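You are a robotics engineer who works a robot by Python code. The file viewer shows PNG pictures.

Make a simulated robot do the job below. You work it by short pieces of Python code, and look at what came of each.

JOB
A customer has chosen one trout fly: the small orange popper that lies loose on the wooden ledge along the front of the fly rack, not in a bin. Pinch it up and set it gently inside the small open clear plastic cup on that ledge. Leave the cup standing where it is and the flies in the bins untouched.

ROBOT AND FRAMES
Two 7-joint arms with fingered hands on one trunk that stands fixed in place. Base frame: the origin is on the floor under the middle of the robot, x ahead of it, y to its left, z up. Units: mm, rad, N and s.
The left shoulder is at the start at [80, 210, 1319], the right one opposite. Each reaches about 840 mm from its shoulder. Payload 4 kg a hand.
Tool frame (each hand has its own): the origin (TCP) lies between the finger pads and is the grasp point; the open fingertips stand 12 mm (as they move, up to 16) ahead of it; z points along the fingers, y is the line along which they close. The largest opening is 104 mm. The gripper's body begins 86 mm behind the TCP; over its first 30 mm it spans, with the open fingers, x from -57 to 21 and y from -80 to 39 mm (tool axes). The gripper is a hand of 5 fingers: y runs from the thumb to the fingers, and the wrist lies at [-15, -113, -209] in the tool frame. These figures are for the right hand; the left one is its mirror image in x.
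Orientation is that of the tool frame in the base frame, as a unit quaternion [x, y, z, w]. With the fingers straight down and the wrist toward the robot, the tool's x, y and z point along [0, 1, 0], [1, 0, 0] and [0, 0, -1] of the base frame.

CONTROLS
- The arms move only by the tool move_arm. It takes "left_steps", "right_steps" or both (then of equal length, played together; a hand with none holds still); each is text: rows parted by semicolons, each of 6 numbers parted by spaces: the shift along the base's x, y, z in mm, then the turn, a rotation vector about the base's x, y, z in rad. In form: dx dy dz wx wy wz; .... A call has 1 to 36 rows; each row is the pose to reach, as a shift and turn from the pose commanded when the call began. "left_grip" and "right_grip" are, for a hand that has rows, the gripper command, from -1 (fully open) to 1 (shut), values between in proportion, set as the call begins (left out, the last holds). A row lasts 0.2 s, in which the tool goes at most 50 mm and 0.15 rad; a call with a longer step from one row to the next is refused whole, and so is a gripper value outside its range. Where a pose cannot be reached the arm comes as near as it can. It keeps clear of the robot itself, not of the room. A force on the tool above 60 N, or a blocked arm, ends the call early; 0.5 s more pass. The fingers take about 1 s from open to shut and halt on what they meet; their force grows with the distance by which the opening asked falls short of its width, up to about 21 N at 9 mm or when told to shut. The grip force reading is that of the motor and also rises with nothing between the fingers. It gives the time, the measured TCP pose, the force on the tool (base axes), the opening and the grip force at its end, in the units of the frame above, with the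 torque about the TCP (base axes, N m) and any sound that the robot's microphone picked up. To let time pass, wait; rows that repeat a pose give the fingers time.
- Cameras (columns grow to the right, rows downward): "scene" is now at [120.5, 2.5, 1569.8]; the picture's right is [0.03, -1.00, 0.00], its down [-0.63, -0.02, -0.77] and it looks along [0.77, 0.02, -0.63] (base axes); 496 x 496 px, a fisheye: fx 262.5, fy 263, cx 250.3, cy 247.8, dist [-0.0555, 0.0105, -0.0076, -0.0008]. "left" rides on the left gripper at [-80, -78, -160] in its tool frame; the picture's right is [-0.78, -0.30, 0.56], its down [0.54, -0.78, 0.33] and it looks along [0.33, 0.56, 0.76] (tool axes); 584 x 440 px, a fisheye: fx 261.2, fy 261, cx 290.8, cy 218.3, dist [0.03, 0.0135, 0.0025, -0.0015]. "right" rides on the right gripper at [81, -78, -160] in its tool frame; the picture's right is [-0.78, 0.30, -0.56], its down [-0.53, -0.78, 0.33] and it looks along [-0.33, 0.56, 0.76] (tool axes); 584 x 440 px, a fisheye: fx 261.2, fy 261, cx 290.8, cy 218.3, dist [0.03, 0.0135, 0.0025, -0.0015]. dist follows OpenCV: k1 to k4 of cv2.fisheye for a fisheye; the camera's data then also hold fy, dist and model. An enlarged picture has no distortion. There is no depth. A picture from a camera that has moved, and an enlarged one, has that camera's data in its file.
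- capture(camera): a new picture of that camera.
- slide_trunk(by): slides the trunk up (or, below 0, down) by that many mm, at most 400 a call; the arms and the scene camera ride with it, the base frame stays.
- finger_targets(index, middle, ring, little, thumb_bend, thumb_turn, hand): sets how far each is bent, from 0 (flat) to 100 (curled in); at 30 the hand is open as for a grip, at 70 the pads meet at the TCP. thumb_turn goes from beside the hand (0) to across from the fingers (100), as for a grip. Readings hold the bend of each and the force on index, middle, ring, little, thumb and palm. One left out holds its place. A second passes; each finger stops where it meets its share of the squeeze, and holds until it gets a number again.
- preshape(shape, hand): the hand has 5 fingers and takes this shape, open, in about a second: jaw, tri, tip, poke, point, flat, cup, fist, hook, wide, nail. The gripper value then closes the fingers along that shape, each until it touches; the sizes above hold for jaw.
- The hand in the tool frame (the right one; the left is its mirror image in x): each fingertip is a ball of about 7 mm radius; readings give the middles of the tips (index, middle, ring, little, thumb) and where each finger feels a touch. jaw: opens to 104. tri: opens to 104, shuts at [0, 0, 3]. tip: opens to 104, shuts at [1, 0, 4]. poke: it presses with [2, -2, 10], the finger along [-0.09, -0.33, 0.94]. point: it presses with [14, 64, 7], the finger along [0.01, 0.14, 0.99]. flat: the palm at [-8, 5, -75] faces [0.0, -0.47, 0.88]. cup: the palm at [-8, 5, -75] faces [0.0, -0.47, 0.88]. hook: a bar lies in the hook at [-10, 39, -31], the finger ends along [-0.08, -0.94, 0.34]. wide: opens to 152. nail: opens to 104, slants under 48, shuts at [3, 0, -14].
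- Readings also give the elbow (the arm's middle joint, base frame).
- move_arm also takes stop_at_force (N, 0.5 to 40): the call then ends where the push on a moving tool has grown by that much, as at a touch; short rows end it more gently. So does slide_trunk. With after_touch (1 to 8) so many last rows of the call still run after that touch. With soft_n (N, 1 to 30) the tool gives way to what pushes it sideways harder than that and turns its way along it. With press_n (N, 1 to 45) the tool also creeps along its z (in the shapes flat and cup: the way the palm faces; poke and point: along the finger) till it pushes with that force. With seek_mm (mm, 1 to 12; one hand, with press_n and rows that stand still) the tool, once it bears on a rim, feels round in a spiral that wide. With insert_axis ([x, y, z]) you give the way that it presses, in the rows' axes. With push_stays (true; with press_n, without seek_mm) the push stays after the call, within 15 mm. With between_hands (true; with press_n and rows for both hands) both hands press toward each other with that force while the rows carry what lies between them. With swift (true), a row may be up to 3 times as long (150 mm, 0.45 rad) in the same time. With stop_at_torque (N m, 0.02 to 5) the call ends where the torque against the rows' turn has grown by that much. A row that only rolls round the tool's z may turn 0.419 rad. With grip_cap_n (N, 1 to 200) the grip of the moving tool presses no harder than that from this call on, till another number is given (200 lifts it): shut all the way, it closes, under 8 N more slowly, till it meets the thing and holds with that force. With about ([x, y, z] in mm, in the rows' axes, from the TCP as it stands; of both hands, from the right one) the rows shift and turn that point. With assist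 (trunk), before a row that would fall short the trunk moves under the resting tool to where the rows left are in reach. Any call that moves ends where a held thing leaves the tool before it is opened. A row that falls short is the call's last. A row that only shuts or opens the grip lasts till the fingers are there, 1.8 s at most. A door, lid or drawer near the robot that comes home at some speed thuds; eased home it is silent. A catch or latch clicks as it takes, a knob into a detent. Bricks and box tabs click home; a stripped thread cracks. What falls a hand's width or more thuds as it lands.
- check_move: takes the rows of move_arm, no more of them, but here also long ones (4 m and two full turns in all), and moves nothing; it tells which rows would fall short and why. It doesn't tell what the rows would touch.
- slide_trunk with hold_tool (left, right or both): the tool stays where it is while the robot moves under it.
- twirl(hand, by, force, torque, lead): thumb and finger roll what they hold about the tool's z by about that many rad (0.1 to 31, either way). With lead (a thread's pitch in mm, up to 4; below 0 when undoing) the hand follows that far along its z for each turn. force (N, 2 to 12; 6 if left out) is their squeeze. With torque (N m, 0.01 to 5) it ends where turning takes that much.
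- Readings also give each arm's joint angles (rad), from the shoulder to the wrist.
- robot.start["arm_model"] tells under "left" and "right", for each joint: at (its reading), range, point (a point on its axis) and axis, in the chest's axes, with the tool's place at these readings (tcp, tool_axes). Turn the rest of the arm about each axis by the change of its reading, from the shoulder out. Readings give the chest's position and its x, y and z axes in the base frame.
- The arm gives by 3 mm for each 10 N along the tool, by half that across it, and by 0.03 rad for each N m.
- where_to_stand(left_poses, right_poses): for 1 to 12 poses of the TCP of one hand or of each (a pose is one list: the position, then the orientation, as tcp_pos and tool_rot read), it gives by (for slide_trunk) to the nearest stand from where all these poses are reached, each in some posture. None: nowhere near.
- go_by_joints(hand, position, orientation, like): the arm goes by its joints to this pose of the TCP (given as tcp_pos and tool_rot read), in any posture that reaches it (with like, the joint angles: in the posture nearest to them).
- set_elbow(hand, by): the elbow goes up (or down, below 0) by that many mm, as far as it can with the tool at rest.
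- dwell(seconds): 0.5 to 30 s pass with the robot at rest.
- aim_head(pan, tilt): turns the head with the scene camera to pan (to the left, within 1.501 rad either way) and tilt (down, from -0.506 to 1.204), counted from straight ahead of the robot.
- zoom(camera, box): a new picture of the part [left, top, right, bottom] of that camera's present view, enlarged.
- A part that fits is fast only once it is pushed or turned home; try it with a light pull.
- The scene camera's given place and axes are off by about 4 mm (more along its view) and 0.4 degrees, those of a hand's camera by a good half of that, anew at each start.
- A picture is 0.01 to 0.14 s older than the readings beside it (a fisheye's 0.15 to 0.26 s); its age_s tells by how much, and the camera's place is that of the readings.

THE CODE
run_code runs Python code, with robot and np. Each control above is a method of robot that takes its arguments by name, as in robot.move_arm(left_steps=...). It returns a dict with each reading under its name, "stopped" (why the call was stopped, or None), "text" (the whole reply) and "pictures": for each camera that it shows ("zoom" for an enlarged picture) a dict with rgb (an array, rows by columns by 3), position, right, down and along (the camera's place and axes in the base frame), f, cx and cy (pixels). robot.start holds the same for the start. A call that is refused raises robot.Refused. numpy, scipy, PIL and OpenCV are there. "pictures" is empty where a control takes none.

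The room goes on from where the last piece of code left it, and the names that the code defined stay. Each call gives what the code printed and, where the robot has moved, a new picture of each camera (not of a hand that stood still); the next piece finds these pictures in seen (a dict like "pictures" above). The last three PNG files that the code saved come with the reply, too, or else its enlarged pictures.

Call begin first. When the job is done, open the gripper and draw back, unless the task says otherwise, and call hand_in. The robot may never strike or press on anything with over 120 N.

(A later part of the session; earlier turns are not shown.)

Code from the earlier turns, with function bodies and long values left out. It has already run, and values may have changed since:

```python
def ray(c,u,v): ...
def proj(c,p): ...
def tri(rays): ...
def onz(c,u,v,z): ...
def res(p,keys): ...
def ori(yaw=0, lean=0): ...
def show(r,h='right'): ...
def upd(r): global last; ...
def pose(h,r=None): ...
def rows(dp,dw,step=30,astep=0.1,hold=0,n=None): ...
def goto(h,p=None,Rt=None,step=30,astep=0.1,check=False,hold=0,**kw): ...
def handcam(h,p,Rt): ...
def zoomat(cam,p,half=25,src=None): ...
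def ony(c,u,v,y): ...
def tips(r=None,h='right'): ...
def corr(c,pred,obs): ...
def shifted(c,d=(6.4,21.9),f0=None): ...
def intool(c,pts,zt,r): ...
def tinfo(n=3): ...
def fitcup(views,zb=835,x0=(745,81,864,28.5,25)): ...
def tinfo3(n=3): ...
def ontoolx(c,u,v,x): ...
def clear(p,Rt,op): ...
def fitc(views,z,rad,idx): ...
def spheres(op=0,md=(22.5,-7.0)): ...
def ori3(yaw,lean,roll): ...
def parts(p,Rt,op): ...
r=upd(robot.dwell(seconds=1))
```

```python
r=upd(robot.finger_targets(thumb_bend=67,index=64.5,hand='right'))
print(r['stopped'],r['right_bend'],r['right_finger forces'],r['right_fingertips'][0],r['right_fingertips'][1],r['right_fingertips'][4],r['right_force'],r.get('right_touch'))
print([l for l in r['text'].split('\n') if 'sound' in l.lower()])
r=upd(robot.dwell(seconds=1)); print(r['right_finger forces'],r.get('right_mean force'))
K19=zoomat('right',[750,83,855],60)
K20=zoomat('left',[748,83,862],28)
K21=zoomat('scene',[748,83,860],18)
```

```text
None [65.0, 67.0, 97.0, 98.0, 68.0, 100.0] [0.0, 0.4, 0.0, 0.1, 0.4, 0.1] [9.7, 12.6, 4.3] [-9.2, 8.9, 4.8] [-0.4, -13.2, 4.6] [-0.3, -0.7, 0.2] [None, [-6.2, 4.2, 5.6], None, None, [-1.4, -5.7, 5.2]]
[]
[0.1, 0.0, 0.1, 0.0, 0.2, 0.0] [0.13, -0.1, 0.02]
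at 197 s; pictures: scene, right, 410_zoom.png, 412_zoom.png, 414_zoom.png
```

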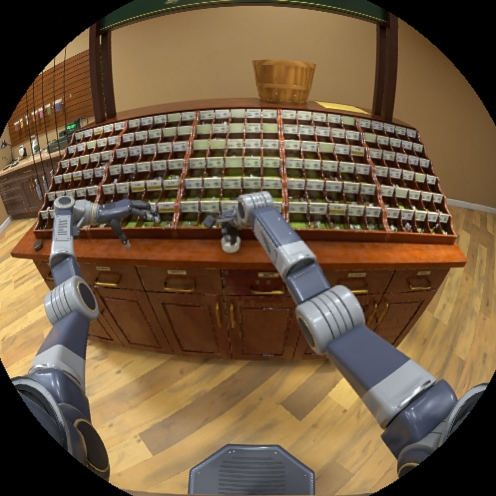

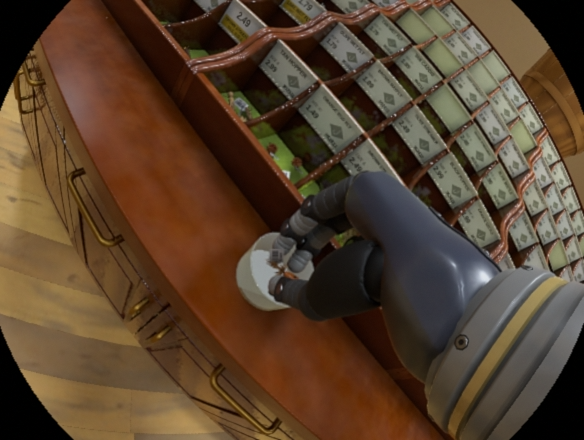

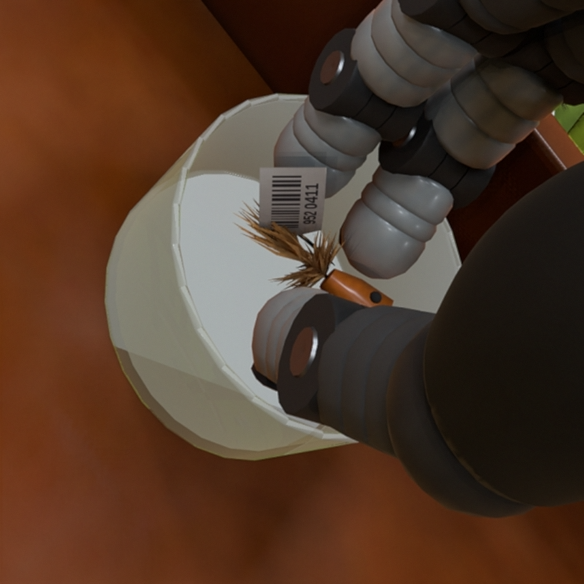

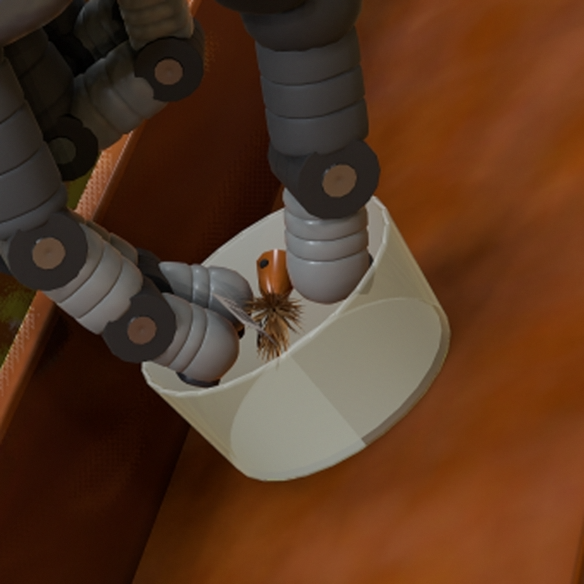

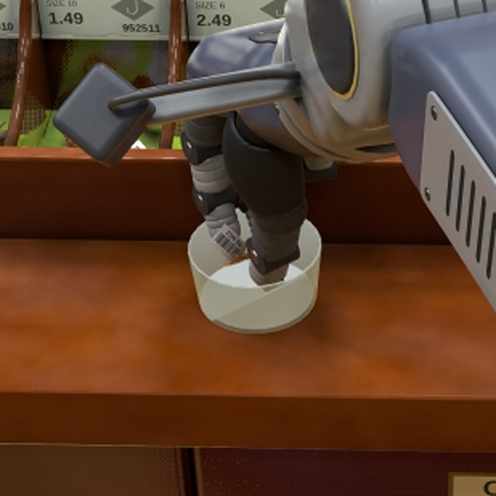

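```python
r=upd(robot.finger_targets(thumb_bend=65,index=65.5,middle=65,hand='right'))
print(r['stopped'],r['right_bend'],r['right_finger forces'],r['right_fingertips'][0],r['right_fingertips'][1],r['right_fingertips'][4],r['right_force'],r.get('right_touch'))
print([l for l in r['text'].split('\n') if 'sound' in l.lower()])
r=upd(robot.dwell(seconds=1)); print(r['right_finger forces'],r.get('right_mean force'))
K19=zoomat('right',[750,83,855],60)
K20=zoomat('left',[748,83,862],28)
K21=zoomat('scene',[748,83,860],18)
```

```text
None [65.0, 66.0, 97.0, 98.0, 67.0, 100.0] [0.0, 0.3, 0.1, 0.1, 0.1, 0.1] [7.4, 12.6, 4.2] [-8.8, 10.2, 5.0] [-0.3, -14.8, 3.9] [0.0, -0.2, 0.4] None
[]
[0.0, 0.2, 0.0, 0.0, 0.3, 0.0] [0.21, 0.01, 0.12]
at 199 s; pictures: scene, 419_zoom.png, 421_zoom.png, 423_zoom.png
```

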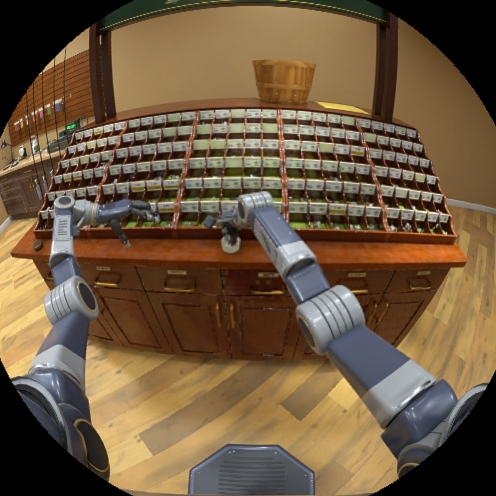

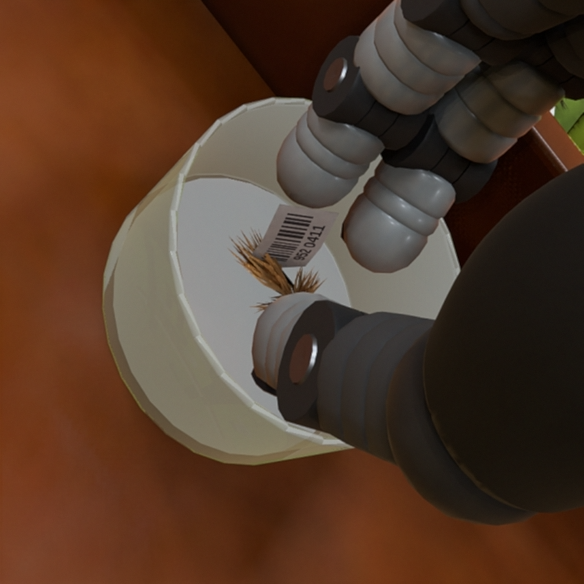

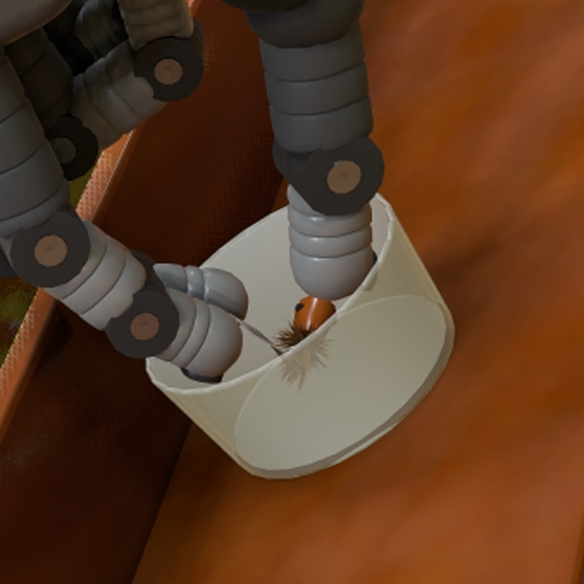

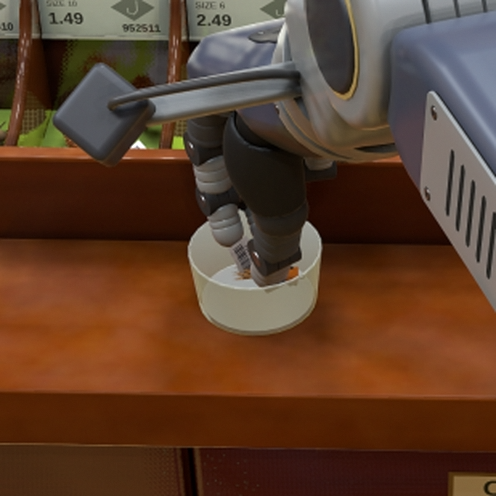

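```python
r=upd(robot.finger_targets(thumb_bend=68,index=67,middle=68,hand='right'))
print(r['right_bend'],r['right_finger forces'],r['right_fingertips'][0],r['right_fingertips'][1],r['right_fingertips'][4])
r=upd(robot.move_arm(right_steps=rows([0,0,12],[0,0,0],n=10,hold=2))); print(r['stopped'],r['right_tcp_pos'],r['right_finger forces'])
K22=zoomat('right',[750,83,855],60)
K23=zoomat('left',[748,83,862],28)
K24=zoomat('scene',[748,83,860],18)
```

```text
[65.0, 66.0, 97.0, 98.0, 68.0, 100.0] [0.1, 0.0, 0.0, 0.1, 0.0, 0.1] [7.4, 12.6, 4.2] [-10.0, 11.2, 4.8] [-0.3, -12.5, 3.5]
None [752.5, 82.9, 877.6] [0.0, 0.1, 0.1, 0.1, 0.0, 0.0]
at 203 s; pictures: scene, right, 428_zoom.png, 430_zoom.png, 432_zoom.png
```

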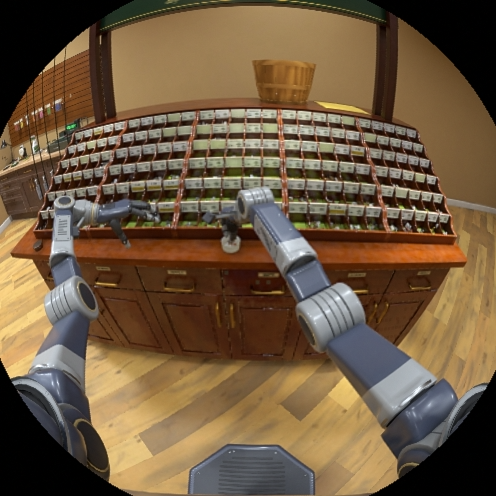

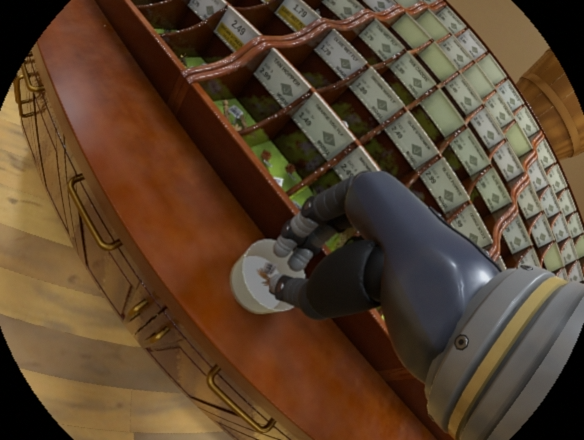

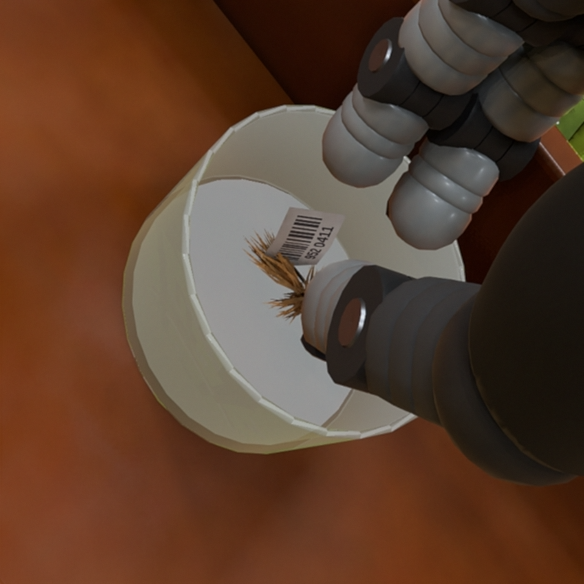

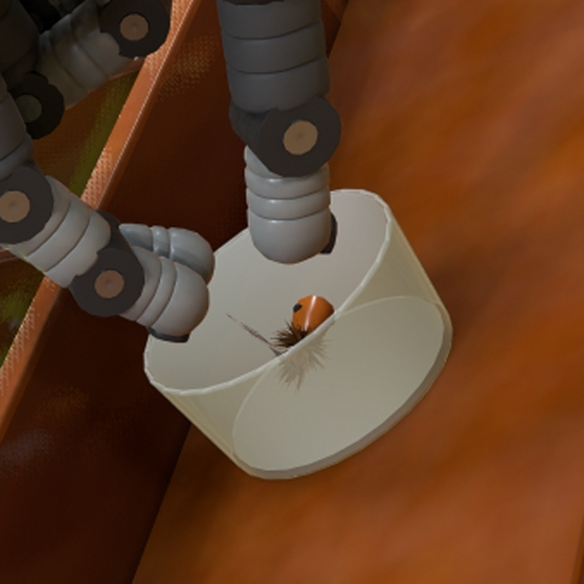

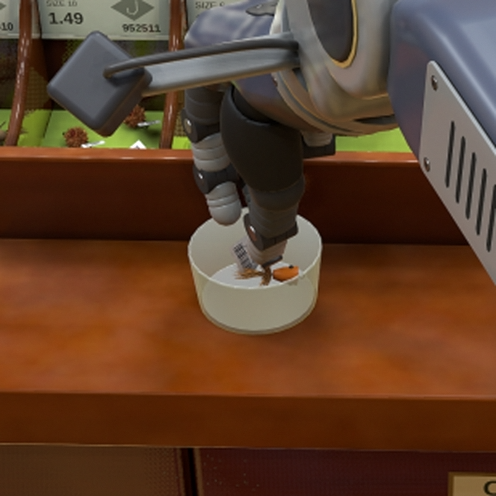

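```python
r=goto('right',[742,78,925],None,step=8,stop_at_force=3); print(r['stopped'],r['right_tcp_pos'])
r=goto('right',[690,20,945],ori(15,8),step=20,astep=0.05,stop_at_force=4); print(r['stopped'],r['right_tcp_pos'])
F1=zoomat('right',[750,83,850],40)
r=goto('right',[560,-150,950],ori(),step=25,astep=0.06); print(r['stopped'],r['right_tcp_pos'])
r=upd(robot.preshape(shape='jaw',hand='right'))
r=upd(robot.move_arm(right_steps='0 0 0 0 0 0; 0 0 0 0 0 0',right_grip=-1,grip_cap_n=200))
r=goto('left',[500,260,950],ori(-15,5),step=20,astep=0.06); print(r['stopped'],r['left_tcp_pos'])
r=upd(robot.dwell(seconds=2)); print(r['right_gripper_width'],r['left_gripper_width'],r['right_tcp_pos'],r['left_tcp_pos'])
F2=zoomat('scene',[743,81,855],18)
F3=zoomat('scene',[790,0,880],55)
```

```text
None [741.5, 78.2, 925.8]
None [691.0, 21.2, 944.8]
None [557.7, -150.8, 950.1]
None [498.9, 259.4, 951.4]
101.8 103.4 [557.7, -151.1, 950.1] [498.9, 259.4, 951.3]
at 220 s; pictures: scene, right, left, 437_zoom.png, 444_zoom.png, 446_zoom.png
```

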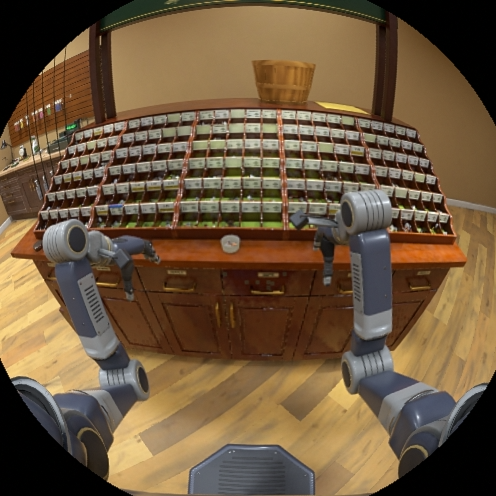

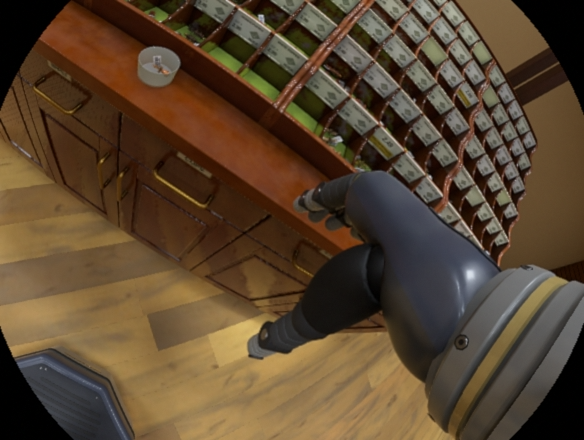

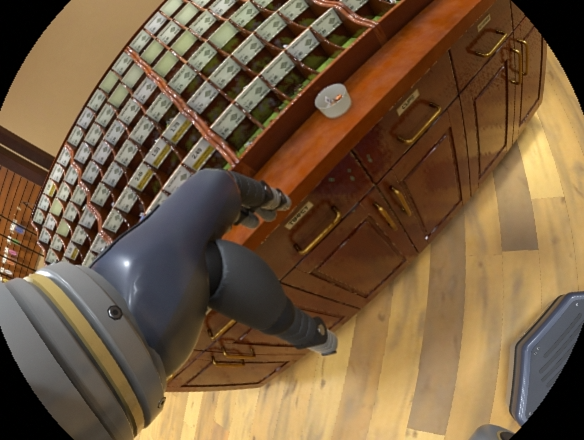

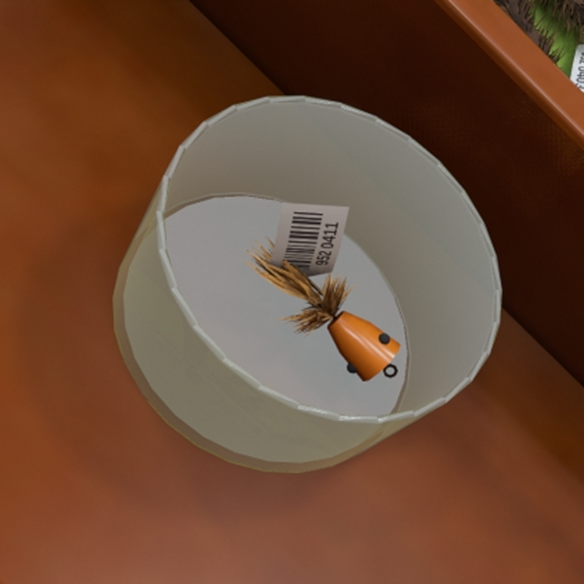

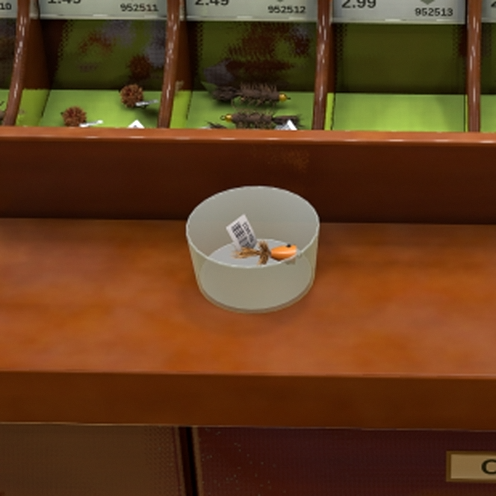

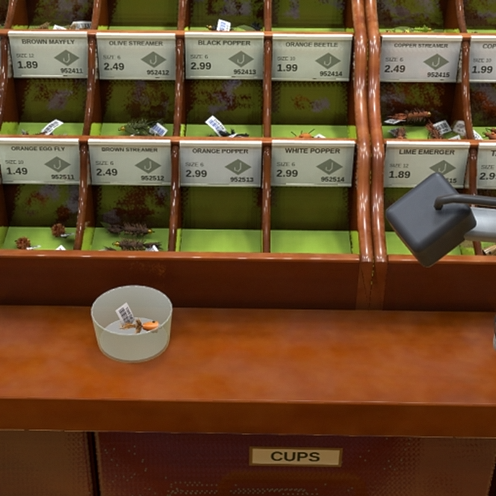

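Request:
hand_in()

```text
Handed in.
```

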